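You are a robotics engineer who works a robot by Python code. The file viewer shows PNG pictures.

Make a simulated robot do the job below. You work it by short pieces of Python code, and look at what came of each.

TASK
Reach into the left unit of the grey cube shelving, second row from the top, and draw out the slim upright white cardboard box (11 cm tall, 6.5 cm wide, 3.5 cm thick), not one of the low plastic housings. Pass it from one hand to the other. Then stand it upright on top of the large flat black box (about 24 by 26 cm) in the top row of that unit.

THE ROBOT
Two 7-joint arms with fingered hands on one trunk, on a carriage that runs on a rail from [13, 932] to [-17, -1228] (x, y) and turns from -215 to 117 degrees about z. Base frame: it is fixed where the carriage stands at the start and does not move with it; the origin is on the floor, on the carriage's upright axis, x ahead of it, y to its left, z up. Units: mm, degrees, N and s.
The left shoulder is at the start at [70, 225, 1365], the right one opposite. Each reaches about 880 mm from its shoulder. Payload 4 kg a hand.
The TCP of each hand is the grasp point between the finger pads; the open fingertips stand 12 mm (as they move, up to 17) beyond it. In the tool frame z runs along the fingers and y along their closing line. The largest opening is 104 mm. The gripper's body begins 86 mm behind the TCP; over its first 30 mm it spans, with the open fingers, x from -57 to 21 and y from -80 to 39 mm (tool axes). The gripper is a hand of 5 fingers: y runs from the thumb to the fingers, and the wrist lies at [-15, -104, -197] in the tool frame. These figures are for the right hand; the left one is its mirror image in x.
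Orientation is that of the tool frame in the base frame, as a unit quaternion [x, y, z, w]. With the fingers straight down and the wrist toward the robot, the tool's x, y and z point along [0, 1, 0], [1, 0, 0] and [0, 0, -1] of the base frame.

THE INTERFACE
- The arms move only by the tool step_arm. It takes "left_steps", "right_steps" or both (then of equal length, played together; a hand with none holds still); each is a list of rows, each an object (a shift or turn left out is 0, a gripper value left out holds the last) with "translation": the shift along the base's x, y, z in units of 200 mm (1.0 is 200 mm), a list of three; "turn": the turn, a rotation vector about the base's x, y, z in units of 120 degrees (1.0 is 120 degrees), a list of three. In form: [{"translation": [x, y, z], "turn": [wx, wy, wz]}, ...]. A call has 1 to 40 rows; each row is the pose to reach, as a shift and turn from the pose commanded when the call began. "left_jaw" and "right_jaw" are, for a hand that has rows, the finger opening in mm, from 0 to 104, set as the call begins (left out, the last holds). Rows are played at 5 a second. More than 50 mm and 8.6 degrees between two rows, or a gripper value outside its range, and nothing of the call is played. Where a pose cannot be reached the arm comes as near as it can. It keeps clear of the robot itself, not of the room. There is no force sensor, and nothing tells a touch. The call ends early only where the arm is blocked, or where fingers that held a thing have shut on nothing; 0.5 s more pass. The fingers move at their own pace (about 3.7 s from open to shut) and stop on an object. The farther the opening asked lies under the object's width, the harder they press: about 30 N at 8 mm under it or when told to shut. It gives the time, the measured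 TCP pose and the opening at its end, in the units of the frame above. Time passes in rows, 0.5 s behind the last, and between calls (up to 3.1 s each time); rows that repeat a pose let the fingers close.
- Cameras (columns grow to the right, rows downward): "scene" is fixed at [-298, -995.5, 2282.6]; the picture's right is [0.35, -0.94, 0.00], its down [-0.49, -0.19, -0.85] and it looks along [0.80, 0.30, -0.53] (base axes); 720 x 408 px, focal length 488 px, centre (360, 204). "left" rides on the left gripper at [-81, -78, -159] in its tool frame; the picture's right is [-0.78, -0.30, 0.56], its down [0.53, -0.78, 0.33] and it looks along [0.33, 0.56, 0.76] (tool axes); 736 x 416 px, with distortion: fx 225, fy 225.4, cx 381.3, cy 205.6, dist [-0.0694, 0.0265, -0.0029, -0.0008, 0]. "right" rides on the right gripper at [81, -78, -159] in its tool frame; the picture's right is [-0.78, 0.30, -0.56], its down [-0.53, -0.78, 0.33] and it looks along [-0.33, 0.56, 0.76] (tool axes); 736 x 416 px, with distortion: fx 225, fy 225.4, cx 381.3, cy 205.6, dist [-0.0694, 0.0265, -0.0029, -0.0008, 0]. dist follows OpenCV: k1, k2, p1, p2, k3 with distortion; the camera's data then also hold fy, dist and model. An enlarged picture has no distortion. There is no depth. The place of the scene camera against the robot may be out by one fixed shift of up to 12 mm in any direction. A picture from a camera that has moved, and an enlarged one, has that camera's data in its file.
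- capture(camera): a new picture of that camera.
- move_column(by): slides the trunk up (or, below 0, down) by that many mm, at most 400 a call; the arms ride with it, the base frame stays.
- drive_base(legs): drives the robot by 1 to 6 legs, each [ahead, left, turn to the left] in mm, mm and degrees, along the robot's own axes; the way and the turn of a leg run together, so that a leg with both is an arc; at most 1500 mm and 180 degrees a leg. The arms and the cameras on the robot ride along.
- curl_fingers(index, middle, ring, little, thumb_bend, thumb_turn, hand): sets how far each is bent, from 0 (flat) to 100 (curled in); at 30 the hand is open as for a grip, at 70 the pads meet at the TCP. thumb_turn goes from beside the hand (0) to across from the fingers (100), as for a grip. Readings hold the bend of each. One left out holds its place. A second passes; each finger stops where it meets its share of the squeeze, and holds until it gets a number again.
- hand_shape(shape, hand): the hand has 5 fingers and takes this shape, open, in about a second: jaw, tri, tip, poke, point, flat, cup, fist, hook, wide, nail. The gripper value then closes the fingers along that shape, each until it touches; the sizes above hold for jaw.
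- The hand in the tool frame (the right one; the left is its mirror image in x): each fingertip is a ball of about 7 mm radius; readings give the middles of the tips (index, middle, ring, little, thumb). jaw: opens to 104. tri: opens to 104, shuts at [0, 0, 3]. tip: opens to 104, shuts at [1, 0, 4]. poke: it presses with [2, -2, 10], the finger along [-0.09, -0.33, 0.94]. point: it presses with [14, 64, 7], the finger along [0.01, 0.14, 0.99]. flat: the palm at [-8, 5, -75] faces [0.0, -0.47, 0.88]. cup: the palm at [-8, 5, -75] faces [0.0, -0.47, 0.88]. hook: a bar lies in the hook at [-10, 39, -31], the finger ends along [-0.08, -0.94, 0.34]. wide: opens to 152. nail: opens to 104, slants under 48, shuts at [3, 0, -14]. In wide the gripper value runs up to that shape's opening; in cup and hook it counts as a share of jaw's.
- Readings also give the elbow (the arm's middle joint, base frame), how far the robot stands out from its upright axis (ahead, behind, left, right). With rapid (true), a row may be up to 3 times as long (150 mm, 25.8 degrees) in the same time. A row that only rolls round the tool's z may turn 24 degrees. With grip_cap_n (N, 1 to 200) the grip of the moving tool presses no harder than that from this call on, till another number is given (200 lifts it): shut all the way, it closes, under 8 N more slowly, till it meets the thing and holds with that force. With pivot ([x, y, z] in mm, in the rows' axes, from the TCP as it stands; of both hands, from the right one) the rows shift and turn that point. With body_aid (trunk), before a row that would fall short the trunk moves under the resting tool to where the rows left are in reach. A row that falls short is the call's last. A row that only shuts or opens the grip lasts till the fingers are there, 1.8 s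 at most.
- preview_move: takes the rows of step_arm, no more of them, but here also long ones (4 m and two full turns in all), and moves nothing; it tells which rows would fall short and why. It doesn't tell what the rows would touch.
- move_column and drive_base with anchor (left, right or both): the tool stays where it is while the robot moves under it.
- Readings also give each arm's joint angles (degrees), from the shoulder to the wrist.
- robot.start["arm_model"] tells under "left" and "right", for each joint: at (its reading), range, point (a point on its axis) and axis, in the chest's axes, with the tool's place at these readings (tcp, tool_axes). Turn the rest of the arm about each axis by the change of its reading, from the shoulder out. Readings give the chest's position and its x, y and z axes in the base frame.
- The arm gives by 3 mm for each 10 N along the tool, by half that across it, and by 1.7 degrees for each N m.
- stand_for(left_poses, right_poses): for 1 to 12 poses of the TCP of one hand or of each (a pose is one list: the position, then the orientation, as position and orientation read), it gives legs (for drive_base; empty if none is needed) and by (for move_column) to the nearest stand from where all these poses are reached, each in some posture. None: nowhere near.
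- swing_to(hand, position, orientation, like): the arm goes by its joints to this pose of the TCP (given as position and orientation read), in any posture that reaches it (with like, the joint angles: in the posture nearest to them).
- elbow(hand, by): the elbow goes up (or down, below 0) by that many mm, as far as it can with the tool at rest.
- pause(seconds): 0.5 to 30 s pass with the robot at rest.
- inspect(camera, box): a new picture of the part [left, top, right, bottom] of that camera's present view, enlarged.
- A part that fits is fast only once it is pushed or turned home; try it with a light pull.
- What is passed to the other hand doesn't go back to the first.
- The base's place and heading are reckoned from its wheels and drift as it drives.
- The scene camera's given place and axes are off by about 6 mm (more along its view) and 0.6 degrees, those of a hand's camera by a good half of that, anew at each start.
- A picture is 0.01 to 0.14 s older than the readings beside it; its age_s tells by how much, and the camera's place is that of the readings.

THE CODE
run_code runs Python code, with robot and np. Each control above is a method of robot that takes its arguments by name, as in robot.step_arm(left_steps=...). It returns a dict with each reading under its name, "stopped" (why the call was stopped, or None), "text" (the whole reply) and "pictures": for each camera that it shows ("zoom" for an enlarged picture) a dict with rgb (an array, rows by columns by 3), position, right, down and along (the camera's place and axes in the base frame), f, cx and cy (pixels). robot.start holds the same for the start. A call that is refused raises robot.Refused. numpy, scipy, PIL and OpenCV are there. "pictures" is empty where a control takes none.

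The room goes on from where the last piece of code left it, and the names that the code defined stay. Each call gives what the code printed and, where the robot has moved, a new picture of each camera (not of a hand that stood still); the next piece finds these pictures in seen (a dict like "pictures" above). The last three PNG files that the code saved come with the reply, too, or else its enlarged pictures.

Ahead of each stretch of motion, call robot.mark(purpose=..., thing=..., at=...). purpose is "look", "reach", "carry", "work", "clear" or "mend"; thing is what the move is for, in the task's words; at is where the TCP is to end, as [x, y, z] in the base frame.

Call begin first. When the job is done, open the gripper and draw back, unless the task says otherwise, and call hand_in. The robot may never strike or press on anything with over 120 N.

Request:
begin()

```text
The code runs in /workdir/runs/start0.
t: 0.0
left_position: [311.7, -19.3, 1525.6]
left_orientation: [0.707, 0.708, -0.001, 0.001]
left_finger_gap: 103.6
left_shape: jaw
left_bend: [30.0, 30.0, 30.0, 30.0, 30.0, 97.0]
left_fingertips: [[-5.7, 58.3, 3.4], [10.9, 59.3, 3.7], [29.1, 59.9, -0.1], [42.9, 57.2, -19.4], [0.1, -58.9, 2.4]]
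left_joint angles: [140.2, 14.8, -68.6, 102.0, 108.9, -110.7, 93.3]
left_elbow: [276.5, 293.4, 1625.0]
right_position: [362.5, -374.2, 1497.5]
right_orientation: [0.706, 0.708, 0.0, 0.0]
right_finger_gap: 103.8
right_shape: jaw
right_bend: [30.0, 30.0, 30.0, 30.0, 30.0, 97.0]
right_fingertips: [[6.6, 58.6, 3.2], [-11.3, 59.5, 3.6], [-27.9, 58.9, -0.5], [-43.0, 57.2, -19.0], [-0.2, -58.8, 2.6]]
right_joint angles: [17.4, 112.8, 32.3, 109.5, -66.1, 92.8, -149.8]
right_elbow: [45.1, -535.4, 1502.0]
trunk travel left (down, up): [-860.0, 80.0]
robot x, y, heading: [1.2, 1.0, -0.0]
stands out: [438.0, 228.0, 1153.0, 1450.0]
chest position: [-1.4, -1.4, 1365.1]
chest axes: [[1.0, 0.0, 0.0], [0.0, 1.0, 0.0], [0.0, 0.0, 1.0]]
at 0 s; pictures: scene, right, left
```

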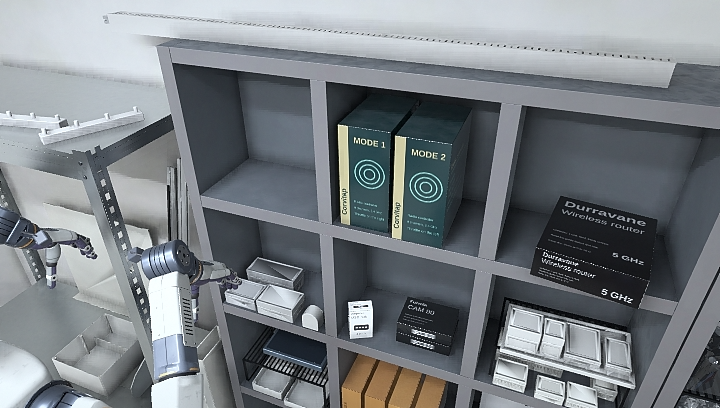

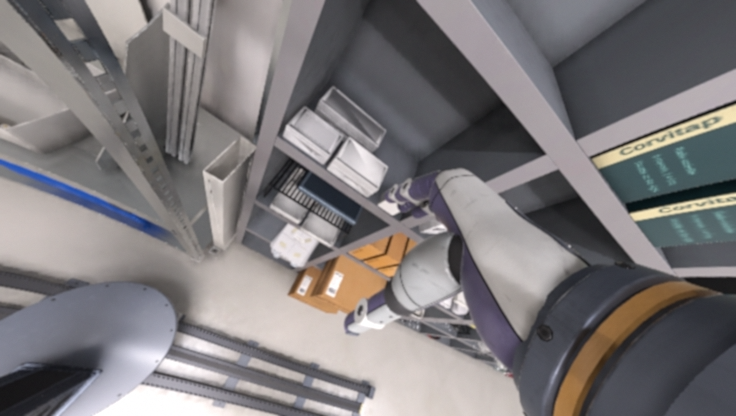

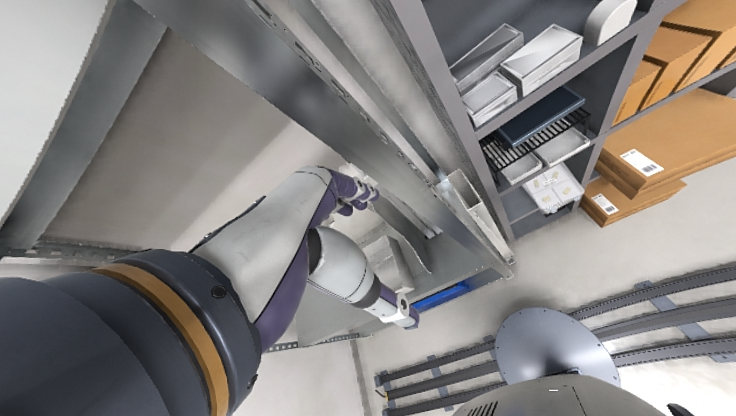

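```python
import json
print(robot.start.keys())
print(json.dumps(robot.start["arm_model"],indent=0)[:4000].replace("\n"," "))
for k,p in robot.start["pictures"].items():
    print(k,{a:b for a,b in p.items() if a!='rgb'})
from PIL import Image
r=robot.inspect(camera="scene",box=[320,270,440,360]); z1=r["pictures"]["zoom"]
print({a:b for a,b in z1.items() if a!='rgb'}, z1['rgb'].shape)
r=robot.inspect(camera="scene",box=[480,170,720,340]); z2=r["pictures"]["zoom"]
print({a:b for a,b in z2.items() if a!='rgb'}, z2['rgb'].shape)
```

```text
dict_keys(['stopped', 'text', 't', 'left_position', 'left_orientation', 'left_finger_gap', 'left_shape', 'left_bend', 'left_fingertips', 'left_joint angles', 'left_elbow', 'right_position', 'right_orientation', 'right_finger_gap', 'right_shape', 'right_bend', 'right_fingertips', 'right_joint angles', 'right_elbow', 'trunk travel left (down, up)', 'robot x, y, heading', 'stands out', 'chest position', 'chest axes', 'pictures', 'arm_model'])
{ "left": { "at": [ 140.25, 14.79, -68.56, 102.02, 108.88, -110.73, 93.26 ], "range": [ [ -66.0, 170.0 ], [ -23.0, 147.0 ], [ -147.0, 147.0 ], [ 2.0, 144.0 ], [ -164.0, 164.0 ], [ -115.0, 115.0 ], [ -172.0, 172.0 ] ], "point": [ [ 70.0, 155.0, 0.0 ], [ 70.0, 225.0, 0.0 ], [ 133.0, 251.0, 75.8 ], [ 277.6, 293.8, 261.1 ], [ 263.0, 199.4, 303.2 ], [ 207.6, -3.7, 358.1 ], [ 240.6, -3.8, 314.2 ] ], "axis": [ [ 0.0, -1.0, 0.0 ], [ -0.7688, 0.0, 0.6394 ], [ -0.6183, -0.2552, -0.7434 ], [ 0.7753, -0.3534, -0.5235 ], [ 0.255, 0.9334, -0.2525 ], [ -0.7976, 0.0554, -0.6006 ], [ -0.6015, 0.0012, 0.7989 ] ], "slides": [ false, false, false, false, false, false, false ], "tcp": [ 311.9, -19.0, 160.9 ], "tool_axes": [ [ -0.0004, 1.0, -0.0018 ], [ 1.0, 0.0004, -0.0004 ], [ -0.0004, -0.0018, -1.0 ] ] }, "right": { "at":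 [ 17.39, 112.76, 32.3, 109.51, -66.11, 92.76, -149.82 ], "range": [ [ -66.0, 170.0 ], [ -23.0, 147.0 ], [ -147.0, 147.0 ], [ 2.0, 144.0 ], [ -164.0, 164.0 ], [ -115.0, 115.0 ], [ -172.0, 172.0 ] ], "point": [ [ 70.0, -155.0, 0.0 ], [ 70.0, -225.0, 0.0 ], [ 58.2, -319.1, 37.7 ], [ 43.8, -534.4, 140.0 ], [ 113.6, -498.9, 208.9 ], [ 257.3, -389.5, 330.4 ], [ 290.4, -389.5, 286.4 ] ], "axis": [ [ 0.0, -1.0, 0.0 ], [ -0.9543, 0.0, -0.2989 ], [ -0.1157, -0.9221, 0.3692 ], [ -0.7429, 0.327, 0.584 ], [ 0.6601, 0.5028, 0.5581 ], [ -0.4025, 0.864, -0.3024 ], [ 0.6018, 0.0008, -0.7987 ] ], "slides": [ false, false, false, false, false, false, false ], "tcp": [ 361.7, -374.4, 133.1 ], "tool_axes": [ [ -0.0011, 1.0, 0.0001 ], [ 1.0, 0.0011, 0.0 ], [ 0.0, 0.0001, -1.0 ] ] } }
scene {'position': array([-298. , -995.5, 2282.6]), 'right': array([ 0.3522, -0.9359,  0.    ]), 'down': array([-0.4925, -0.1853, -0.8504]), 'along': array([ 0.7959,  0.2995, -0.5262]), 'f': 487.8, 'cx': 360.0, 'cy': 204.0, 'age_s': 0.016}
right {'position': array([ 283.7, -293.9, 1656.8]), 'right': array([ 0.2967, -0.7761,  0.5565]), 'down': array([-0.7761, -0.5355, -0.333 ]), 'along': array([ 0.5565, -0.333 , -0.7612]), 'f': 225.0, 'cx': 381.3, 'cy': 205.6, 'fy': 225.4, 'dist': array([-0.0694,  0.0265, -0.0029, -0.0008,  0.    ]), 'model': 'radial', 'age_s': 0.022}
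left {'position': array([ 233.5,  -99.9, 1684.4]), 'right': array([-0.2965, -0.7776, -0.5544]), 'down': array([-0.7774,  0.5337, -0.3328]), 'along': array([ 0.5547,  0.3324, -0.7628]), 'f': 225.0, 'cx': 381.3, 'cy': 205.6, 'fy': 225.4, 'dist': array([-0.0694,  0.0265, -0.0029, -0.0008,  0.    ]), 'model': 'radial', 'age_s': 0.043}
{'position': array([-298. , -995.5, 2282.6]), 'right': array([ 0.3522, -0.9359,  0.    ]), 'down': array([-0.4925, -0.1853, -0.8504]), 'along': array([ 0.7959,  0.2995, -0.5262]), 'f': 2211.2, 'cx': 269.3, 'cy': -299.2, 'age_s': 0.016} (408, 720, 3)
{'position': array([-298. , -995.5, 2282.6]), 'right': array([ 0.3522, -0.9359,  0.    ]), 'down': array([-0.4925, -0.1853, -0.8504]), 'along': array([ 0.7959,  0.2995, -0.5262]), 'f': 1170.7, 'cx': -144.0, 'cy': 81.6, 'age_s': 0.016} (408, 720, 3)
at 0 s; pictures: 002_zoom.png, 003_zoom.png
```

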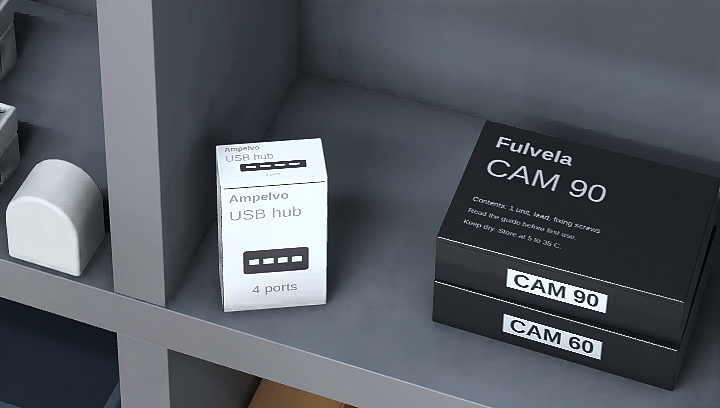

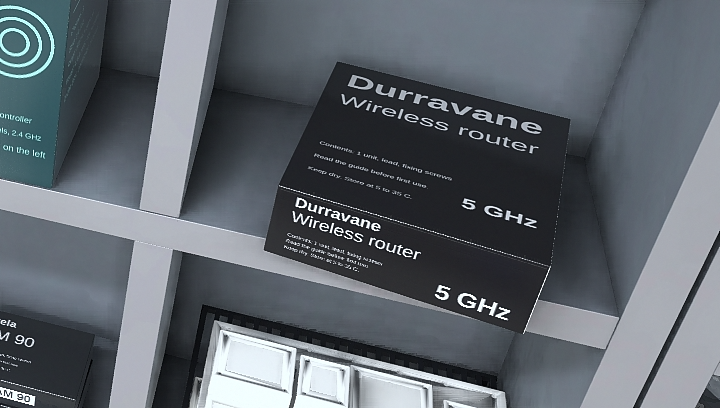

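```python
import cv2
from scipy.spatial.transform import Rotation as R, Slerp
np.set_printoptions(precision=2,suppress=True)
def ray(p,u,v):
    if 'dist' in p and p.get('dist') is not None:
        K=np.array([[p['f'],0,p['cx']],[0,p.get('fy',p['f']),p['cy']],[0,0,1.]])
        q=cv2.undistortPointsIter(np.array([[[u,v]]],float),K,np.array(p['dist'],float),None,None,(3,100,1e-9))[0,0]
        x,y=q
    else:
        x=(u-p['cx'])/p['f']; y=(v-p['cy'])/p.get('fy',p['f'])
    d=x*np.array(p['right'])+y*np.array(p['down'])+np.array(p['along'])
    return np.array(p['position'],float),d/np.linalg.norm(d)
def proj(p,P):
    P=np.atleast_2d(np.array(P,float))-np.array(p['position'])
    z=P@np.array(p['along']); x=P@np.array(p['right'])/z; y=P@np.array(p['down'])/z
    if 'dist' in p and p.get('dist') is not None:
        k1,k2,p1,p2,k3=p['dist']; r2=x*x+y*y
        s=1+k1*r2+k2*r2*r2+k3*r2**3
        x,y=x*s+2*p1*x*y+p2*(r2+2*x*x), y*s+p1*(r2+2*y*y)+2*p2*x*y
    return np.c_[p['cx']+p['f']*x,p['cy']+p.get('fy',p['f'])*y]
def tri(*rays):
    A=np.zeros((3,3));b=np.zeros(3)
    for o,d in rays:
        M=np.eye(3)-np.outer(d,d);A+=M;b+=M@o
    P=np.linalg.solve(A,b)
    return P,[float(np.linalg.norm(np.cross(P-o,d))) for o,d in rays]
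def hit(r,ax,val):
    o,d=r; return o+d*(val-o[ax])/d[ax]
def save(p,name,s=2,box=None):
    im=Image.fromarray(p['rgb'] if isinstance(p,dict) else p)
    if box: im=im.crop(box)
    im.resize((int(im.width*s),int(im.height*s)),Image.LANCZOS).save(name)
S0=robot.start['pictures']
save(S0['scene'],'a.png');save(S0['right'],'b.png');save(S0['left'],'c.png')
```

```text
at 0 s; pictures: a.png, b.png, c.png
```

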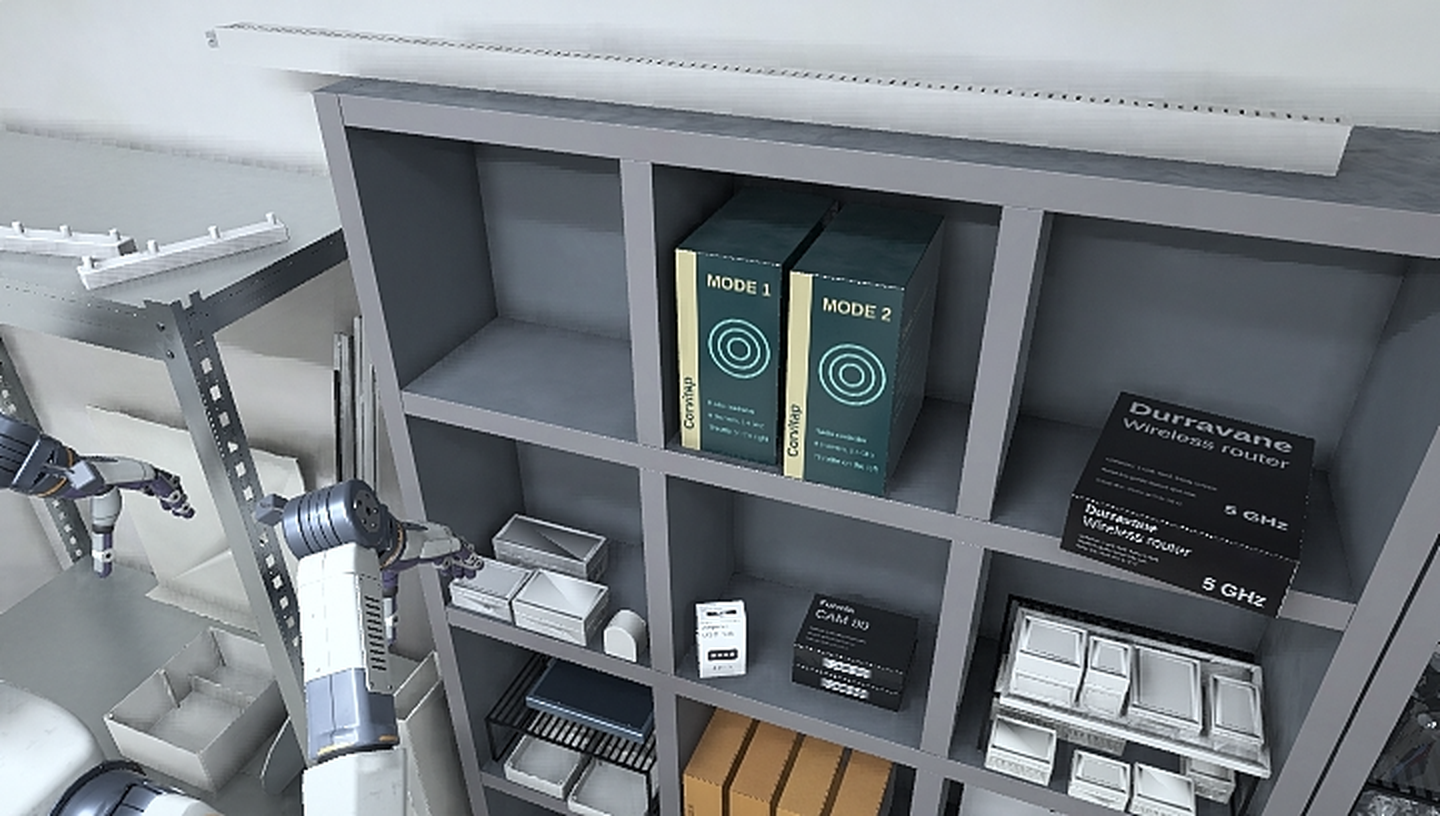

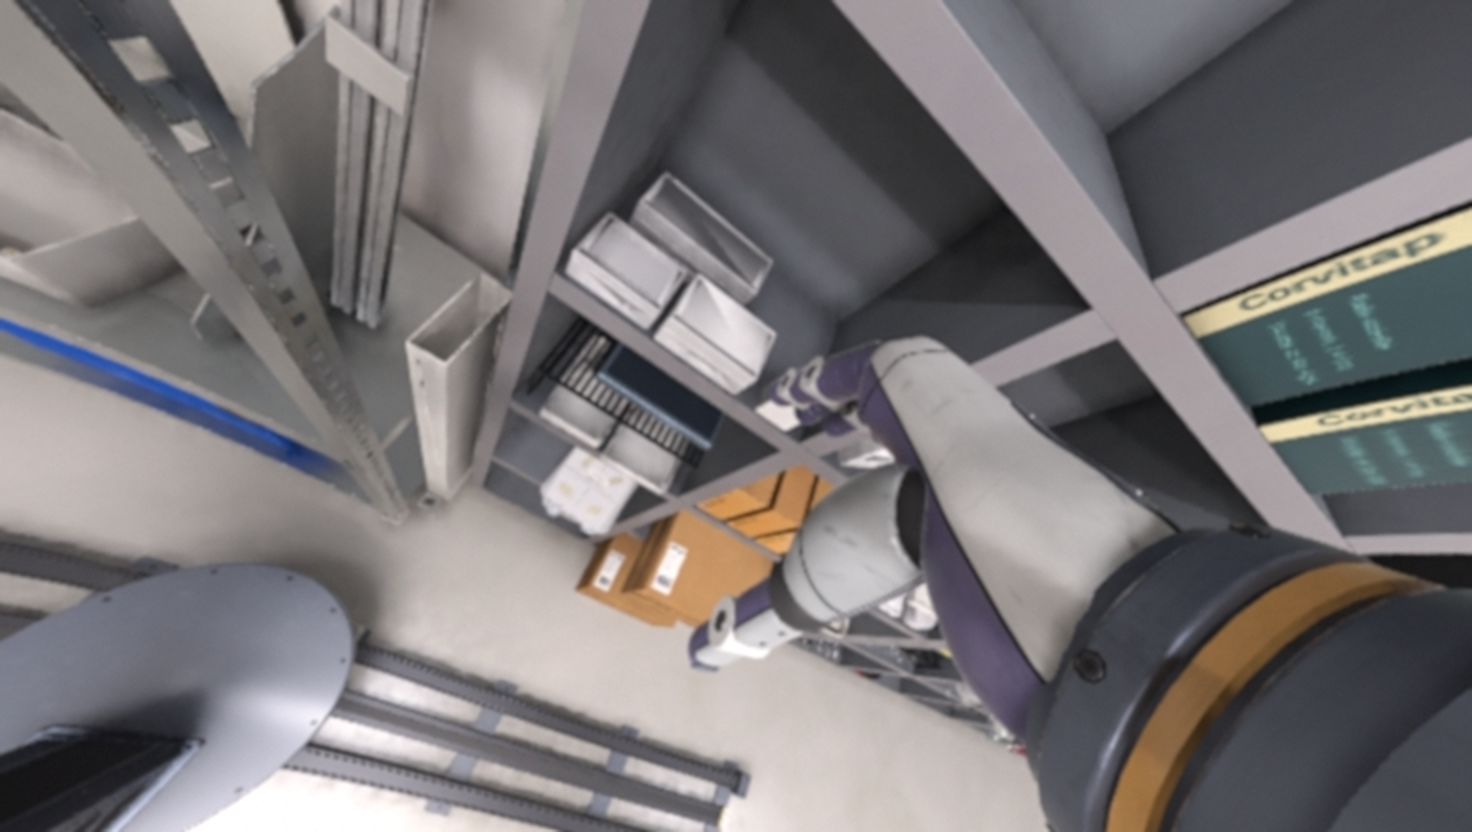

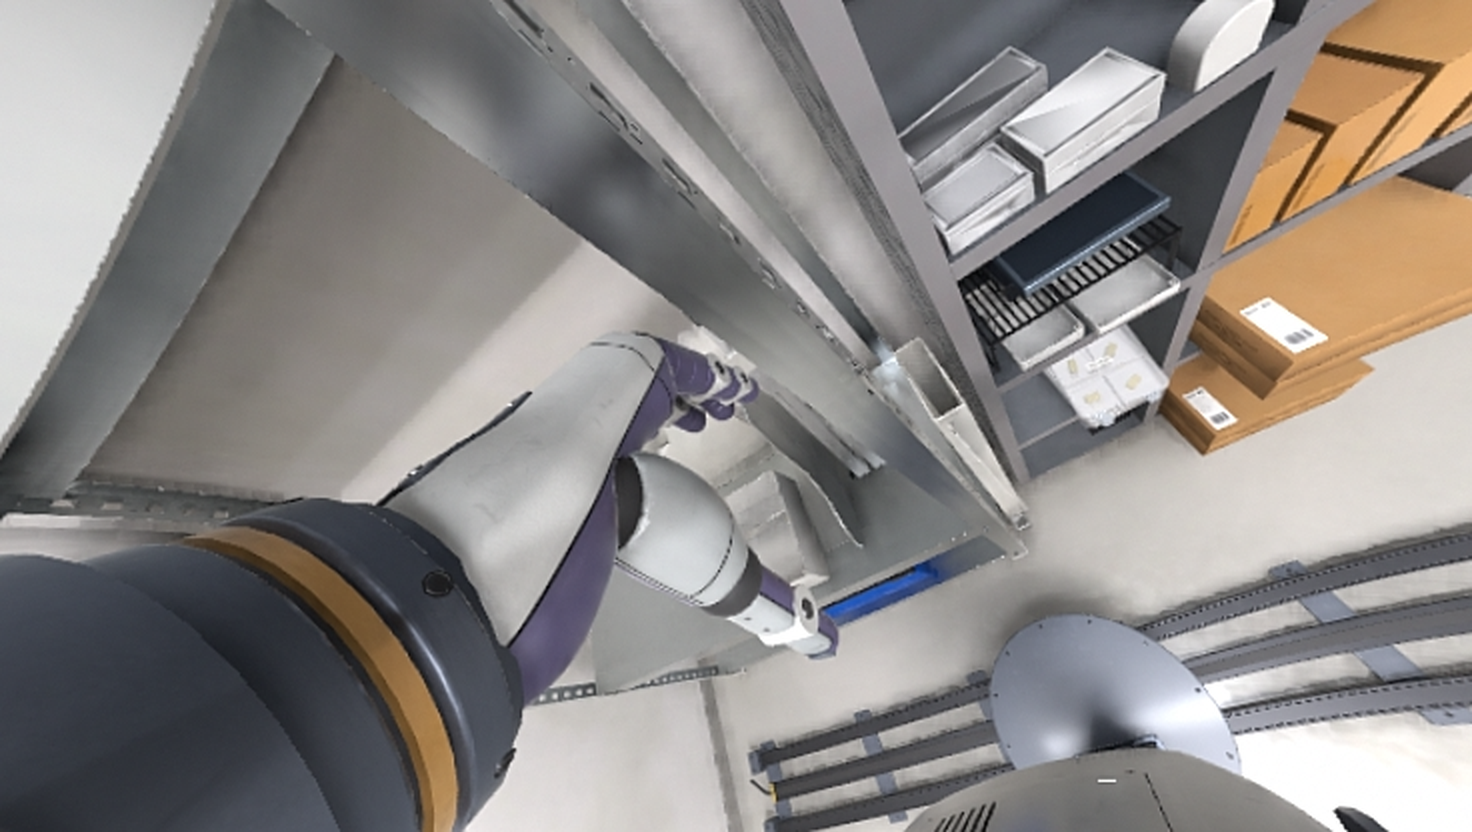

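```python
sc,rc,lc=S0['scene'],S0['right'],S0['left']
def r2(p,u,v): return ray(p,u/2,v/2)
print('A',tri(r2(sc,447,605),r2(rc,556,273),r2(lc,950,262)))
print('B',tri(r2(sc,638,443),r2(rc,1153,281)))
print('B2',tri(r2(sc,665,449),r2(rc,1177,314)))
print('C',tri(r2(sc,640,468),r2(rc,1092,309)))
print('C2',tri(r2(sc,665,474),r2(rc,1117,339)))
print('D',tri(r2(sc,652,686),r2(rc,780,451),r2(lc,1274,68)))
print('E',tri(r2(sc,955,514),r2(rc,1340,537)))
print('housing',tri(r2(sc,517,514),r2(rc,667,172),r2(lc,1011,45)))
print('housing',tri(r2(sc,606,539),r2(rc,773,263),r2(lc,1046,66)))
print('housing',tri(r2(sc,608,588),r2(rc,776,335),r2(lc,1165,73)))
z3=robot.inspect(camera="right",box=[500,90,700,290])["pictures"]["zoom"]
z4=robot.inspect(camera="right",box=[370,180,490,260])["pictures"]["zoom"]
z5=robot.inspect(camera="scene",box=[330,285,400,353])["pictures"]["zoom"]
```

```text
A (array([ 607.59, -196.44, 1212.25]), [8.631316623101979, 4.197838745020463, 5.383887478889936])
B (array([ 597.54, -551.6 , 1612.83]), [3.337331877115964, 3.3373318771154072])
B2 (array([ 596.79, -587.9 , 1613.06]), [3.3355244568745404, 3.3355244568746256])
C (array([ 598.37, -551.87, 1574.43]), [3.6101784635412404, 3.61017846354165])
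C2 (array([ 595.56, -587.04, 1575.69]), [3.8381776399272605, 3.838177639926966])
D (array([ 600.19, -548.13, 1174.44]), [9.035564066133945, 4.557757551710366, 7.4351036515350915])
E (array([ 591.35, -938.32, 1612.  ]), [4.5447188675646935, 4.544718867564929])
housing (array([ 640.3 , -291.31, 1388.08]), [33.05279679224162, 45.184545551857425, 26.92661975646389])
housing (array([ 750.3 , -400.01, 1276.59]), [22.89447995143236, 14.276514679737355, 36.286410949056204])
housing (array([ 649.25, -446.92, 1270.94]), [27.23479586456016, 19.566603995062355, 44.39543789882024])
at 0 s; pictures: 004_zoom.png, 005_zoom.png, 006_zoom.png
```

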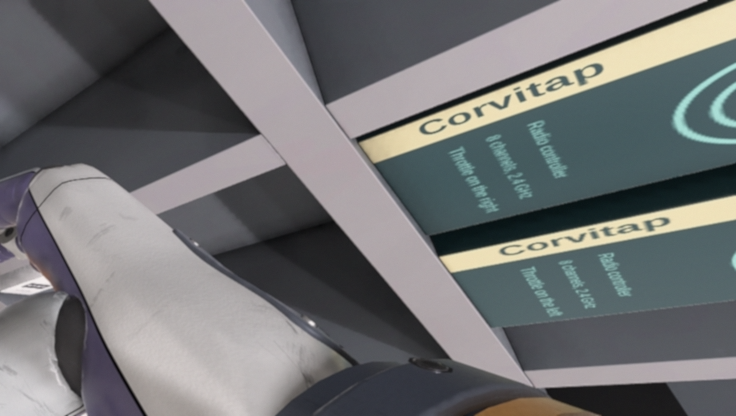

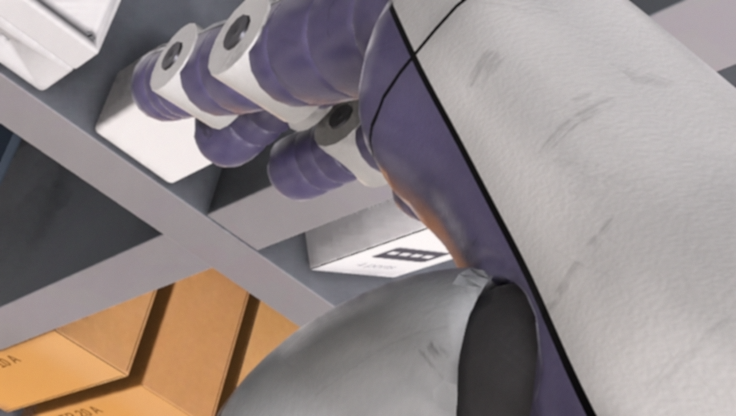

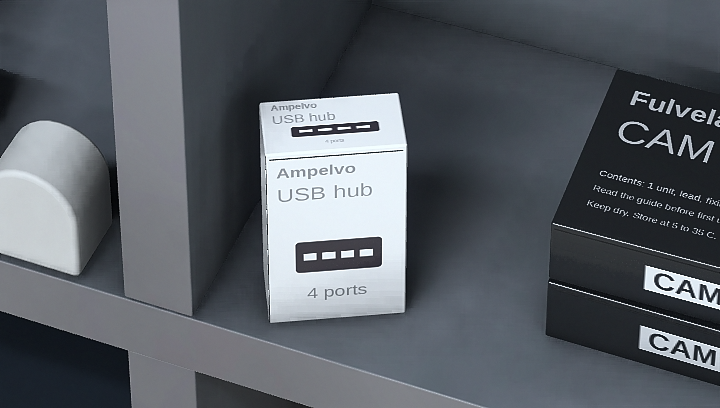

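```python
from scipy.optimize import least_squares
print('bl tri',tri(ray(z5,271,322),ray(z4,311,269)))
print('div R bottom',tri(ray(z5,192,317),ray(z4,257,250)))
print('div L bottom',tri(ray(z5,125,297),ray(z4,207,214)))
print('div3 L top',tri(ray(z5,128,350),ray(z4,162,234)))
print('div3 R top',tri(ray(z5,195,372),ray(z4,214,269)))
for n,uv in dict(bl=(271,322),br=(405,312)).items(): print(n,hit(ray(z5,*uv),2,1212))
for n,uv in dict(tl=(267,157),tr=(407,147),tbl=(259,102),tbr=(399,93)).items(): print(n,hit(ray(z5,*uv),2,1322))
def boxc(x,y,z,a,W=65,T=35,H=110):
    Rz=R.from_euler('z',a,degrees=True)
    L=np.array([[-T/2,W/2,0],[-T/2,-W/2,0],[-T/2,W/2,H],[-T/2,-W/2,H],[T/2,W/2,H],[T/2,-W/2,H],[T/2,W/2,0],[T/2,-W/2,0]])
    return Rz.apply(L)+[x,y,z]
obs=np.array([(271,322),(405,312),(267,157),(407,147),(259,102),(399,93)])
s=least_squares(lambda q:(proj(z5,boxc(*q)[:6])-obs).ravel(),[650,-650,1212,20]);print(s.x,s.fun)
print('CAM',[hit(ray(z1,*uv),2,1212) for uv in [(432,320),(674,391)]])
print('back corner',hit(ray(z1,299,70),2,1212))
def hitfront(r,off=0):
    o,d=r; n=np.array([1,-0.0139,0]); t=(605.5+off-n@o)/(n@d); return o+t*d
for n,uv in dict(c3bl=(989,521),c3br=(1354,606),c3tl=(1044,209),c2br=(955,514),r2c2br=(920,749),r2c2tr=(951,539),r2c2bl=(673,676),top=(1440,255)).items(): print(n,hitfront(r2(sc,*uv)))
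print('router bottom',[hit(ray(z2,*uv),2,1612.5) for uv in [(264,251),(526,333)]])
for h in (70,80,90):
    print(h,[hit(ray(z2,*uv),2,1612.5+h) for uv in [(279,185),(551,266),(570,119),(337,62)]])
for h in (70,80,90):
    print('CAM',h,[hit(ray(z1,*uv),2,1212+h) for uv in [(437,237),(684,303),(486,121)]])
```

```text
bl tri (array([ 606.46, -623.57, 1221.79]), [4.255119988013786, 4.2551199880141475])
div R bottom (array([ 596.64, -587.01, 1221.51]), [4.042392796982208, 4.042392796982041])
div L bottom (array([ 597.59, -551.78, 1221.14]), [3.805723980293518, 3.8057239802935623])
div3 L top (array([ 597.62, -551.29, 1183.49]), [4.6655059766661235, 4.665505976665959])
div3 R top (array([ 595.8 , -587.75, 1184.97]), [4.1580426998320945, 4.158042699831903])
bl [ 620.44 -619.58 1212.  ]
br [ 649.11 -677.76 1212.  ]
tl [ 618.24 -619.72 1322.  ]
tr [ 647.05 -677.89 1322.  ]
tbl [ 650.67 -602.78 1322.  ]
tbr [ 679.65 -662.44 1322.  ]
[ 652.62 -639.55 1208.62   26.45] [-0.91  1.23 -1.06  0.83  0.53 -1.51  0.09 -1.66  2.34  0.96 -1.05  0.25]
CAM [array([ 659.93, -745.13, 1212.  ]), array([ 657.63, -900.33, 1212.  ])]
back corner [ 853.05 -585.34 1212.  ]
c3bl [ 591.96 -974.23 1617.55]
c3br [  587.06 -1326.92  1613.86]
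c3tl [ 591.99 -972.24 1972.8 ]
c2br [ 592.47 -937.45 1616.71]
r2c2br [ 592.42 -940.65 1229.07]
r2c2tr [ 592.47 -937.44 1581.33]
r2c2bl [ 597.34 -586.97 1225.67]
top [  587.73 -1278.59  1975.52]
router bottom [array([  576.59, -1050.7 ,  1612.5 ]), array([  545.  , -1256.34,  1612.5 ])]
70 [array([  579.89, -1050.42,  1682.5 ]), array([  545.05, -1254.84,  1682.5 ]), array([  781.  , -1296.13,  1682.5 ]), array([  814.2 , -1091.53,  1682.5 ])]
80 [array([  565.26, -1049.5 ,  1692.5 ]), array([  531.  , -1250.52,  1692.5 ]), array([  763.02, -1291.12,  1692.5 ]), array([  795.67, -1089.93,  1692.5 ])]
90 [array([  550.63, -1048.59,  1702.5 ]), array([  516.96, -1246.2 ,  1702.5 ]), array([  745.04, -1286.11,  1702.5 ]), array([  777.14, -1088.33,  1702.5 ])]
CAM 70 [array([ 662.66, -744.69, 1282.  ]), array([ 663.02, -898.43, 1282.  ]), array([ 773.91, -744.45, 1282.  ])]
CAM 80 [array([ 653.06, -747.2 , 1292.  ]), array([ 653.42, -899.4 , 1292.  ]), array([ 763.2 , -746.96, 1292.  ])]
CAM 90 [array([ 643.46, -749.7 , 1302.  ]), array([ 643.81, -900.38, 1302.  ]), array([ 752.49, -749.47, 1302.  ])]
at 0 s; pictures: none, as the robot has not moved
```

```python
AM=robot.start['arm_model']
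def fk(side,q):
    m=AM[side]; Rm=np.eye(3); t=np.zeros(3); pts=[];axs=[]
    for i in range(7):
        a=np.array(m['axis'][i]);a=a/np.linalg.norm(a);p=np.array(m['point'][i])
        pts.append(Rm@p+t);axs.append(Rm@a)
        Ri=R.from_rotvec(a*np.radians(q[i]-m['at'][i])).as_matrix()
        t=t+Rm@(p-Ri@p); Rm=Rm@Ri
    T=np.array(m['tool_axes']).T
    return Rm@np.array(m['tcp'])+t, Rm@T, np.array(pts), np.array(axs)
def ik(side,P,Rt,q0,chest,w=0.02):
    lo,hi=np.array(AM[side]['range']).T
    def f(q):
        p,r,_,_=fk(side,q)
        return np.r_[p+chest-P, 300*R.from_matrix(r@Rt.T).as_rotvec(), w*(q-q0)]
    s=least_squares(f,np.clip(q0,lo+1e-3,hi-1e-3),bounds=(lo,hi)); return s.x,np.linalg.norm(s.fun[:6])
def frameA(yaw,al):  # right hand: pinch across thickness from upper right
    a=np.radians(yaw);al=np.radians(al)
    n=np.array([np.cos(a),np.sin(a),0]);w=np.array([np.sin(a),-np.cos(a),0]);up=np.array([0,0,1.])
    z=-np.sin(al)*w-np.cos(al)*up
    return np.c_[np.cross(n,z),n,z]
def frameB(yaw,th): return frameA(yaw,-(90-th))
def nw(yaw):
    a=np.radians(yaw); return np.array([np.cos(a),np.sin(a),0]),np.array([np.sin(a),-np.cos(a),0])
UP=np.array([0,0,1.])
def track(side,poses,q0,chest,n=8):
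    q=np.array(q0,float); p0,r0,_,_=fk(side,q); p0=p0+chest
    for P,Rt in poses:
        sl=Slerp([0,1],R.from_matrix([r0,Rt]))
        for s in np.linspace(0,1,n+1)[1:]:
            q,e=ik(side,p0+(P-p0)*s,sl(s).as_matrix(),q,chest)
        _,_,pts,_=fk(side,q)
        print(side,P,'q',q.round(0),'err',round(e,1),'elbow',(pts[3]+chest).round(0),'wrist',(pts[5]+chest).round(0))
        p0,r0=P,Rt
    return q
n,w=nw(26); G=np.array([638,-642,1221])+5*w+90*UP
for yb in (-500,-600):
  for zc in (1365,1440):
    ch=np.array([-8,yb,zc]);print(ch)
    qr=track('right',[(np.array([480,-700,1335.]),frameA(26,35)),(G+50*w+22*UP,frameA(26,35)),(G,frameA(26,35)),(np.array([420,yb-30,zc-10.]),frameA(0,35))],AM['right']['at'],ch)
    ql=track('left',[(np.array([420,yb+80,zc-10.]),frameB(0,25)),(np.array([420,yb-20,zc-45.]),frameB(0,25))],AM['left']['at'],ch)
    ch=np.array([-16,-1180,zc])
    ql=track('left',[(np.array([450,-1150,1770.]),frameB(30,25)),(np.array([665,-1172,1740.]),frameB(30,25))],ql,ch)
```

```text
[  -8 -500 1365]
right [ 480. -700. 1335.] q [ -35.  116.   43.  108.  -38.   47. -172.] err 0.0 elbow [  166. -1024.  1490.] wrist [ 441. -859. 1488.]
right [ 662.11 -691.43 1333.  ] q [ -66.  136.   72.   71.  -45.   56. -172.] err 33.5 elbow [ 299. -948. 1464.] wrist [ 596. -831. 1498.]
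right [ 640.19 -646.49 1311.  ] q [ -66.  137.   69.   77.  -43.   50. -172.] err 15.9 elbow [ 304. -943. 1465.] wrist [ 588. -796. 1471.]
right [ 420. -530. 1355.] q [-18. 145.  42. 133. -90.  26. -70.] err 0.0 elbow [ 164. -909. 1632.] wrist [ 316. -655. 1508.]
left [ 420. -420. 1355.] q [ 85.  74. -70. 140.  72. -35. 104.] err 0.0 elbow [ 175.   46. 1361.] wrist [ 316. -235. 1425.]
left [ 420. -520. 1320.] q [ 78.  51. -71. 140.  42. -49. 127.] err 0.0 elbow [ 287.  -23. 1323.] wrist [ 316. -335. 1390.]
left [  450. -1150.  1770.] q [136.  25. -59.  81.  78. -92. 116.] err 0.0 elbow [ 265. -828. 1601.] wrist [  267. -1042.  1840.]
left [  665. -1172.  1740.] q [127.   9. -64.  44.  72. -71.  94.] err 0.0 elbow [ 320. -918. 1575.] wrist [  482. -1064.  1810.]
[  -8 -500 1440]
right [ 480. -700. 1335.] q [ -49.  112.   49.  112.  -47.   41. -172.] err 0.0 elbow [  176. -1036.  1521.] wrist [ 441. -859. 1488.]
right [ 662.11 -691.43 1333.  ] q [ -66.  134.   63.   79.  -45.   45. -172.] err 49.3 elbow [ 294. -956. 1534.] wrist [ 584. -820. 1507.]
right [ 640.19 -646.49 1311.  ] q [ -66.  137.   59.   84.  -43.   38. -172.] err 33.7 elbow [ 303. -946. 1536.] wrist [ 574. -785. 1480.]
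right [ 420. -530. 1430.] q [-16. 147.  40. 133. -88.  23. -70.] err 0.0 elbow [ 156. -899. 1717.] wrist [ 316. -655. 1583.]
left [ 420. -420. 1430.] q [ 85.  74. -70. 140.  72. -35. 104.] err 0.0 elbow [ 175.   46. 1436.] wrist [ 316. -235. 1500.]
left [ 420. -520. 1395.] q [ 78.  51. -71. 140.  42. -49. 127.] err 0.0 elbow [ 287.  -23. 1398.] wrist [ 316. -335. 1465.]
left [  450. -1150.  1770.] q [129.  31. -58.  99.  76. -91. 125.] err 0.0 elbow [ 282. -795. 1636.] wrist [  267. -1042.  1840.]
left [  665. -1172.  1740.] q [118.  18. -66.  66.  66. -69. 105.] err 0.0 elbow [ 340. -865. 1602.] wrist [  482. -1064.  1810.]
[  -8 -600 1365]
right [ 480. -700. 1335.] q [ -40.  128.   49.  113.  -42.   35. -158.] err 0.0 elbow [  215. -1082.  1529.] wrist [ 441. -859. 1488.]
right [ 662.11 -691.43 1333.  ] q [ -66.  146.   69.   69.  -39.   50. -172.] err 8.6 elbow [ 333. -997. 1478.] wrist [ 616. -846. 1489.]
right [ 640.19 -646.49 1311.  ] q [ -66.  147.   67.   77.  -41.   42. -168.] err 5.8 elbow [ 335. -995. 1478.] wrist [ 595. -808. 1463.]
right [ 420. -630. 1355.] q [-16. 147.  40. 133. -88.  23. -70.] err 0.0 elbow [ 156. -999. 1642.] wrist [ 316. -755. 1508.]
left [ 420. -520. 1355.] q [ 85.  74. -70. 140.  72. -35. 104.] err 0.0 elbow [ 175.  -54. 1361.] wrist [ 316. -335. 1425.]
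left [ 420. -620. 1320.] q [ 78.  51. -71. 140.  42. -49. 127.] err 0.0 elbow [ 287. -123. 1323.] wrist [ 316. -435. 1390.]
left [  450. -1150.  1770.] q [136.  25. -59.  81.  78. -92. 116.] err 0.0 elbow [ 265. -828. 1601.] wrist [  267. -1042.  1840.]
left [  665. -1172.  1740.] q [127.   9. -64.  44.  72. -71.  94.] err 0.0 elbow [ 320. -918. 1575.] wrist [  482. -1064.  1810.]
[  -8 -600 1440]
right [ 480. -700. 1335.] q [ -48.  127.   46.  116.  -50.   26. -158.] err 0.0 elbow [  233. -1086.  1575.] wrist [ 441. -859. 1488.]
right [ 662.11 -691.43 1333.  ] q [ -66.  146.   60.   77.  -38.   38. -172.] err 26.2 elbow [  331. -1003.  1549.] wrist [ 601. -836. 1498.]
right [ 640.19 -646.49 1311.  ] q [ -66.  147.   57.   83.  -37.   30. -172.] err 17.9 elbow [ 335. -996. 1550.] wrist [ 582. -807. 1470.]
right [ 420. -630. 1430.] q [-16. 147.  40. 133. -88.  23. -70.] err 0.0 elbow [ 156. -999. 1717.] wrist [ 316. -755. 1583.]
left [ 420. -520. 1430.] q [ 85.  74. -70. 140.  72. -35. 104.] err 0.0 elbow [ 175.  -54. 1436.] wrist [ 316. -335. 1500.]
left [ 420. -620. 1395.] q [ 78.  51. -71. 140.  42. -49. 127.] err 0.0 elbow [ 287. -123. 1398.] wrist [ 316. -435. 1465.]
left [  450. -1150.  1770.] q [129.  31. -58.  99.  76. -91. 125.] err 0.0 elbow [ 282. -795. 1636.] wrist [  267. -1042.  1840.]
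left [  665. -1172.  1740.] q [118.  18. -66.  66.  66. -69. 105.] err 0.0 elbow [ 340. -865. 1602.] wrist [  482. -1064.  1810.]
at 0 s; pictures: none, as the robot has not moved
```

```python
rng=np.random.default_rng(0)
def sols(side,P,Rt,ch,N=60):
    lo,hi=np.array(AM[side]['range']).T; out=[]
    for i in range(N):
        q,e=ik(side,P,Rt,rng.uniform(lo,hi),ch,w=0.005)
        if e<1: out.append((min(np.min(q-lo),np.min(hi-q)),q,fk(side,q)[2][3]+ch))
    return out
ch=np.array([-8,-600,1365])
o=sols('right',G,frameA(26,35),ch,80)
for m,q,el in sorted(o,key=lambda t:(t[1][5]>0,t[2][2])): print(round(m),q.round(0),el.round(0))
```

```text
11 [  64.   -1.   -2.   75.   44. -104.   14.] [ 377. -818. 1235.]
8 [  64.   -5.    3.   75.   38. -107.   10.] [ 376. -796. 1236.]
16 [ 65.   5. -11.  75.  54. -99.  18.] [ 377. -852. 1239.]
19 [ 66.   8. -15.  75.  58. -96.  20.] [ 377. -868. 1243.]
20 [ 66.   9. -16.  75.  60. -95.  20.] [ 377. -874. 1245.]
21 [ 66.  10. -18.  75.  61. -94.  21.] [ 377. -881. 1248.]
3 [  66.  -14.   17.   75.   23. -112.    1.] [ 372. -746. 1248.]
24 [ 68.  13. -23.  75.  66. -91.  23.] [ 376. -897. 1255.]
24 [ 68.  14. -24.  75.  66. -91.  23.] [ 376. -899. 1256.]
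0 [  70.  -23.   31.   75.    6. -115.   -9.] [ 366. -702. 1273.]
41 [ 78.  27. -50.  75.  88. -74.  27.] [ 368. -965. 1313.]
50 [ 86.  31. -65.  75.  99. -65.  26.] [ 362. -987. 1352.]
55 [ 94.  34. -79.  75. 109. -58.  24.] [ 355. -997. 1389.]
54 [ 95.  34. -81.  75. 110. -57.  24.] [ 354. -997. 1393.]
50 [ 98.  34. -85.  75. 114. -55.  23.] [ 352. -999. 1406.]
37 [ 107.   34. -101.   75.  127.  -48.   18.] [ 345. -997. 1446.]
14 [  67.   12.  -20.   75. -117.   93. -158.] [ 377. -887. 1250.]
15 [  68.   14.  -23.   75. -114.   91. -157.] [ 376. -897. 1255.]
19 [  80.   29.  -55.   75.  -89.   71. -153.] [ 366. -973. 1326.]
19 [  81.   29.  -55.   75.  -89.   71. -153.] [ 366. -973. 1326.]
18 [  87.   32.  -67.   75.  -80.   64. -154.] [ 361. -989. 1358.]
17 [  93.   33.  -77.   75.  -73.   59. -155.] [ 356. -995. 1383.]
16 [  94.   34.  -79.   75.  -71.   58. -156.] [ 355. -997. 1389.]
16 [  96.   34.  -82.   75.  -69.   57. -156.] [ 354. -998. 1396.]
8 [ 109.   33. -105.   75.  -49.   46. -164.] [ 343. -995. 1456.]
4 [ 113.   32. -112.   75.  -41.   44. -168.] [ 339. -989. 1476.]
0 [ 117.   31. -118.   75.  -34.   42. -172.] [ 336. -983. 1491.]
0 [ 126.   24. -137.   75.   -8.   38.  172.] [ 326. -953. 1538.]
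0 [ 126.   24. -137.   75.   -8.   38.  172.] [ 326. -953. 1538.]
0 [ 126.   24. -137.   75.   -8.   38.  172.] [ 326. -953. 1538.]
0 [ 126.   24. -137.   75.   -8.   38.  172.] [ 326. -953. 1538.]
0 [ 126.   24. -137.   75.   -8.   38.  172.] [ 326. -953. 1538.]
0 [ 126.   24. -137.   75.   -8.   38.  172.] [ 326. -953. 1538.]
1 [ 126.   24. -138.   75.   -6.   38.  171.] [ 326. -950. 1541.]
5 [ 128.   22. -142.   75.    0.   37.  167.] [ 324. -941. 1550.]
0 [ 130.   19. -147.   75.    9.   38.  161.] [ 321. -927. 1561.]
0 [ 130.   19. -147.   75.    9.   38.  161.] [ 321. -927. 1561.]
at 0 s; pictures: none, as the robot has not moved
```

```python
ch=np.array([-8,-600,1365])
Pe=np.array([470,-700,1345.])
qe,e=ik('right',Pe,frameA(26,35),np.array([70,50,-65,110,-80,64,-150.]),ch);print(qe,e)
q0=np.array(AM['right']['at'])
for s in np.linspace(0,1,9):
    p,r,pts,_=fk('right',q0+(qe-q0)*s);print(round(s,2),(p+ch).round(0),'z',r[:,2],'el',(pts[3]+ch).round(0),'wr',(pts[5]+ch).round(0))
o=sols('right',Pe,frameA(26,35),ch,60)
for m,q,el in sorted(o,key=lambda t:(t[1][5]>0,t[2][2])): print(round(m),q.round(0),el.round(0))
print('handover')
o=sols('right',np.array([440,-650,1350.]),frameA(10,35),ch,60)
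for m,q,el in sorted(o,key=lambda t:(t[1][5]>0,t[2][2])): print(round(m),q.round(0),el.round(0))
```

```text
[  83.27   55.03  -56.85  113.91  -78.94   67.7  -134.15] 0.002731947665624714
0.0 [ 354. -974. 1498.] z [ 0.  0. -1.] el [   36. -1134.  1505.] wr [ 249. -990. 1695.]
0.12 [ 368. -992. 1469.] z [ 0.02  0.16 -0.99] el [   36. -1151.  1462.] wr [  259. -1033.  1660.]
0.25 [ 388. -992. 1438.] z [ 0.03  0.3  -0.95] el [   49. -1161.  1420.] wr [  278. -1060.  1620.]
0.38 [ 412. -974. 1410.] z [ 0.01  0.42 -0.91] el [   73. -1165.  1383.] wr [  305. -1068.  1582.]
0.5 [ 437. -938. 1387.] z [-0.02  0.51 -0.86] el [  105. -1163.  1354.] wr [  337. -1057.  1549.]
0.62 [ 458. -889. 1372.] z [-0.07  0.56 -0.82] el [  145. -1154.  1336.] wr [  370. -1026.  1525.]
0.75 [ 472. -829. 1361.] z [-0.13  0.59 -0.8 ] el [  188. -1139.  1329.] wr [ 400. -980. 1509.]
0.88 [ 476. -764. 1354.] z [-0.2   0.57 -0.8 ] el [  231. -1119.  1334.] wr [ 421. -923. 1502.]
1.0 [ 470. -700. 1345.] z [-0.25  0.52 -0.82] el [  270. -1094.  1351.] wr [ 431. -859. 1498.]
0 [  55.   16.   -5.  114.   71. -115.   43.] [ 343. -916. 1195.]
0 [  55.   16.   -5.  114.   71. -115.   43.] [ 343. -916. 1195.]
3 [  56.   18.   -7.  114.   73. -112.   44.] [ 340. -930. 1199.]
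16 [ 59.  31. -18. 114.  82. -99.  47.] [ 324. -994. 1228.]
20 [ 60.  35. -22. 114.  85. -95.  47.] [  317. -1014.  1242.]
26 [ 63.  40. -28. 114.  88. -89.  48.] [  308. -1037.  1262.]
30 [102.  59. -81. 114. 110. -56.  42.] [  248. -1107.  1409.]
30 [107.  59. -87. 114. 112. -54.  41.] [  244. -1107.  1422.]
30 [111.  59. -91. 114. 114. -52.  40.] [  240. -1108.  1433.]
10 [-56. 122.  72. 114. 121. -45.  36.] [  227. -1104.  1470.]
30 [ 125.   58. -108.  114.  121.  -45.   35.] [  226. -1104.  1471.]
13 [-30. 133.  38. 114. 151. -31.  13.] [  196. -1066.  1564.]
6 [  56.   22.  -10.  114. -104.  109. -135.] [ 336. -950. 1206.]
7 [  56.   23.  -11.  114. -104.  108. -135.] [ 335. -955. 1208.]
21 [  61.   35.  -22.  114.  -95.   94. -133.] [  317. -1015.  1243.]
26 [  63.   40.  -28.  114.  -92.   89. -132.] [  308. -1037.  1262.]
30 [  74.   51.  -45.  114.  -84.   75. -133.] [  284. -1079.  1317.]
30 [  95.   58.  -72.  114.  -73.   60. -136.] [  256. -1104.  1389.]
30 [  98.   59.  -76.  114.  -72.   59. -137.] [  253. -1105.  1398.]
0 [ -66.  121.   85.  114.  -65.   51. -141.] [  237. -1107.  1441.]
4 [ -62.  121.   80.  114.  -62.   48. -142.] [  233. -1106.  1453.]
27 [ 125.   58. -109.  114.  -58.   45. -145.] [  226. -1103.  1473.]
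13 [ 144.   51. -134.  114.  -39.   35. -159.] [  204. -1081.  1540.]
0 [ 152.   45. -145.  114.  -23.   30. -172.] [  193. -1058.  1576.]
0 [-23. 141.  26. 114.  -4.  28. 172.] [  184. -1030.  1608.]
0 [-20. 147.  20. 114.  11.  29. 158.] [  178. -1004.  1630.]
0 [-20. 147.  20. 114.  11.  29. 158.] [  178. -1004.  1630.]
handover
0 [  58.   15.  -16.  127.   60. -115.   67.] [ 351. -908. 1204.]
0 [  58.   15.  -16.  127.   60. -115.   67.] [ 351. -908. 1204.]
0 [  58.   15.  -16.  127.   60. -115.   67.] [ 351. -908. 1204.]
0 [  58.   15.  -16.  127.   60. -115.   67.] [ 351. -908. 1204.]
12 [  62.   27.  -25.  127.   68. -103.   73.] [ 342. -971. 1237.]
17 [ 91.  51. -62. 127.  83. -70.  82.] [  289. -1078.  1378.]
17 [ 98.  53. -70. 127.  85. -65.  82.] [  279. -1085.  1401.]
17 [ 123.   54. -100.  127.   91.  -49.   83.] [  243. -1090.  1480.]
17 [ 126.   54. -102.  127.   92.  -47.   83.] [  239. -1089.  1488.]
17 [ 142.   50. -121.  127.   98.  -36.   81.] [  213. -1075.  1540.]
13 [-30. 134.  48. 127. 103. -29.  79.] [  196. -1059.  1574.]
10 [-26. 137.  44. 127. 107. -25.  77.] [  188. -1049.  1589.]
2 [ 161.   37. -145.  127.  119.  -17.   67.] [  169. -1020.  1623.]
4 [-19. 143.  34. 127. 120. -17.  66.] [  168. -1018.  1625.]
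4 [-19. 143.  34. 127. 121. -17.  66.] [  167. -1018.  1625.]
0 [-16. 147.  30. 127. 132. -13.  56.] [  159. -1002.  1640.]
1 [  58.   16.  -16.  127. -119.  114. -113.] [ 350. -911. 1206.]
3 [  59.   19.  -18.  127. -117.  112. -111.] [ 349. -928. 1213.]
9 [  61.   24.  -22.  127. -114.  106. -108.] [ 345. -956. 1228.]
11 [  62.   26.  -24.  127. -112.  104. -107.] [ 343. -968. 1235.]
17 [ 86.  49. -56. 127. -99.  74. -99.] [  297. -1071.  1358.]
17 [ 88.  50. -59. 127. -98.  72. -99.] [  294. -1075.  1367.]
17 [ 91.  51. -62. 127. -97.  70. -98.] [  290. -1078.  1377.]
17 [ 93.  52. -65. 127. -97.  68. -98.] [  286. -1081.  1385.]
17 [105.  54. -78. 127. -94.  60. -97.] [  269. -1089.  1423.]
17 [ 134.   52. -113.  127.  -85.   42.  -98.] [  226. -1083.  1515.]
17 [-45. 128.  67. 127. -85.  41. -98.] [  224. -1082.  1518.]
0 [ 162.   35. -147.  127.  -56.   15. -116.] [  165. -1013.  1630.]
0 [ -16.  147.   30.  127.  -48.   13. -124.] [  159. -1002.  1640.]
at 0 s; pictures: none, as the robot has not moved
```

```python
print('foot',tri(r2(lc,1020,555),r2(rc,398,522)))
print(hit(r2(lc,1020,555),2,0),hit(r2(rc,398,522),2,0))
F=hit(r2(lc,1020,555),2,0)
for uv in [(175,305),(150,302),(200,295),(290,640),(0,280),(85,288)]: print(uv,hit(r2(sc,*uv),0,F[0]))
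# scene camera check against known fingertip places
def tips(r,side):
    return R.from_quat(r[side+'_orientation']).apply(np.array(r[side+'_fingertips']))+np.array(r[side+'_position'])
z6=robot.inspect(camera="scene",box=[20,215,140,300])["pictures"]["zoom"]
z7=robot.inspect(camera="scene",box=[160,245,280,330])["pictures"]["zoom"]
def draw(p,P,name,edges=(),col=(255,0,0),s=1,rad=2):
    im=np.ascontiguousarray(p['rgb']).copy()
    if s!=1: im=cv2.resize(im,None,fx=s,fy=s,interpolation=cv2.INTER_CUBIC)
    uv=proj(p,P)*s
    for a in uv: cv2.circle(im,tuple(int(round(x)) for x in a),rad,col,-1)
    for i,j in edges: cv2.line(im,tuple(int(round(x)) for x in uv[i]),tuple(int(round(x)) for x in uv[j]),col,1)
    Image.fromarray(im).save(name)
draw(z6,tips(robot.start,'left'),'a.png');draw(z7,tips(robot.start,'right'),'b.png')
```

```text
foot (array([ 446.51,  -13.76, -369.57]), [1.5872088575982402, 1.5872088575983785])
[406.91 -29.55   0.  ] [418.09 -64.55   0.  ]
(175, 305) [ 406.91  -84.1  1810.15]
(150, 302) [ 406.91  -46.58 1807.5 ]
(200, 295) [ 406.91 -126.79 1829.38]
(290, 640) [ 406.91  -96.19 1301.84]
(0, 280) [ 406.91  195.22 1795.96]
(85, 288) [ 406.91   51.29 1808.79]
at 0 s; pictures: a.png, b.png
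```

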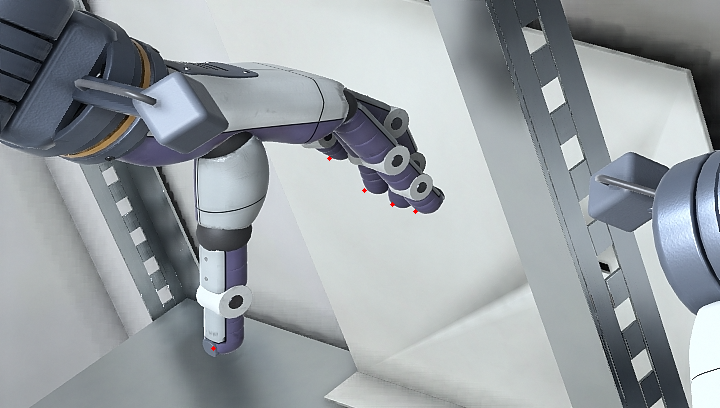

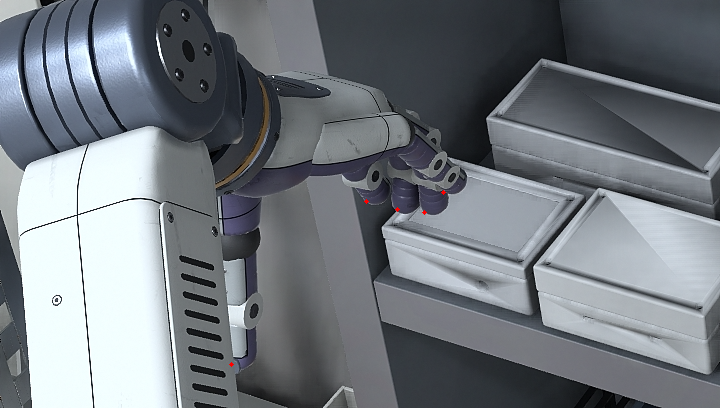

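```python
def corr(p,du=2.1,dv=-1.8):
    q=dict(p);k=p['f']/487.8;q['cx']=p['cx']+du*k;q['cy']=p['cy']+dv*k;return q
def tri2(*rs):
    A=np.zeros((2,2));b=np.zeros(2)
    for o,d in rs:
        d=d[:2]/np.linalg.norm(d[:2]);M=np.eye(2)-np.outer(d,d);A+=M;b+=M@o[:2]
    return np.linalg.solve(A,b)
print('post corner',tri2(ray(corr(z6),520,100),r2(rc,125,125)))
print('post left edge',tri2(ray(corr(z6),490,200),r2(rc,100,205)),tri2(ray(corr(z6),490,200),r2(lc,460,150)))
print('B',tri(r2(corr(sc),638,443),ray(z3,326,106)))
print('B2',tri(r2(corr(sc),665,449),ray(z3,352,140)))
print('bl tri',tri(ray(corr(z5),271,322),ray(z4,311,269)))
print('div R bottom',tri(ray(corr(z5),192,317),ray(z4,257,250)))
print('div L bottom',tri(ray(corr(z5),125,297),ray(z4,207,214)))
print('A',tri(r2(corr(sc),447,605),r2(rc,556,273),r2(lc,950,262)))
print('D',tri(ray(corr(z5),128,350),ray(z4,162,234),r2(lc,1274,68)))
```

```text
post corner [415.78 -58.97]
post left edge [397.94 -35.39] [408.59 -20.69]
B (array([ 591.31, -548.51, 1612.25]), [2.0264524255141825, 2.0264524255140035])
B2 (array([ 590.85, -584.66, 1612.46]), [1.931967478454411, 1.9319674784546355])
bl tri (array([ 601.23, -620.55, 1223.28]), [0.8965892634852168, 0.8965892634848495])
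div R bottom (array([ 591.4 , -584.2 , 1223.08]), [0.6506227576647478, 0.650622757664605])
div L bottom (array([ 592.19, -549.15, 1222.87]), [0.38026806157963705, 0.38026806157958276])
A (array([ 602.63, -195.92, 1214.82]), [4.071670381823742, 3.7075677669099645, 3.477831229964984])
D (array([ 596.47, -546.92, 1176.04]), [3.856363068708029, 5.583004771709427, 6.4790863633547])
at 0 s; pictures: none, as the robot has not moved
```

```python
print(tri2(r2(rc,100,205),r2(lc,460,150)))
P=[];E=[]
for xy in [(410,-20),(412,-58)]:
    k=len(P);zs=np.linspace(0,1650,30)
    P+=[(xy[0],xy[1],z) for z in zs];E+=[(k+i,k+i+1) for i in range(29)]
draw(rc,P,'a.png',E,s=2,rad=1);draw(lc,P,'b.png',E,s=2,rad=1);draw(corr(sc),P,'c.png',E,s=2,rad=1)
```

```text
[403.39 -23.04]
Traceback (most recent call last):
  File "code10", line 7, in <module>
    draw(rc,P,'a.png',E,s=2,rad=1);draw(lc,P,'b.png',E,s=2,rad=1);draw(corr(sc),P,'c.png',E,s=2,rad=1)
    ~~~~^^^^^^^^^^^^^^^^^^^^^^^^^^
  File "code8", line 15, in draw
    for a in uv: cv2.circle(im,tuple(int(round(x)) for x in a),rad,col,-1)
                 ~~~~~~~~~~^^^^^^^^^^^^^^^^^^^^^^^^^^^^^^^^^^^^^^^^^^^^^^^
cv2.error: OpenCV(4.12.0) :-1: error: (-5:Bad argument) in function 'circle'
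> Overload resolution failed:
>  - Can't parse 'center'. Sequence item with index 0 has a wrong type
>  - Can't parse 'center'. Sequence item with index 0 has a wrong type
at 0 s; pictures: none, as the robot has not moved
```

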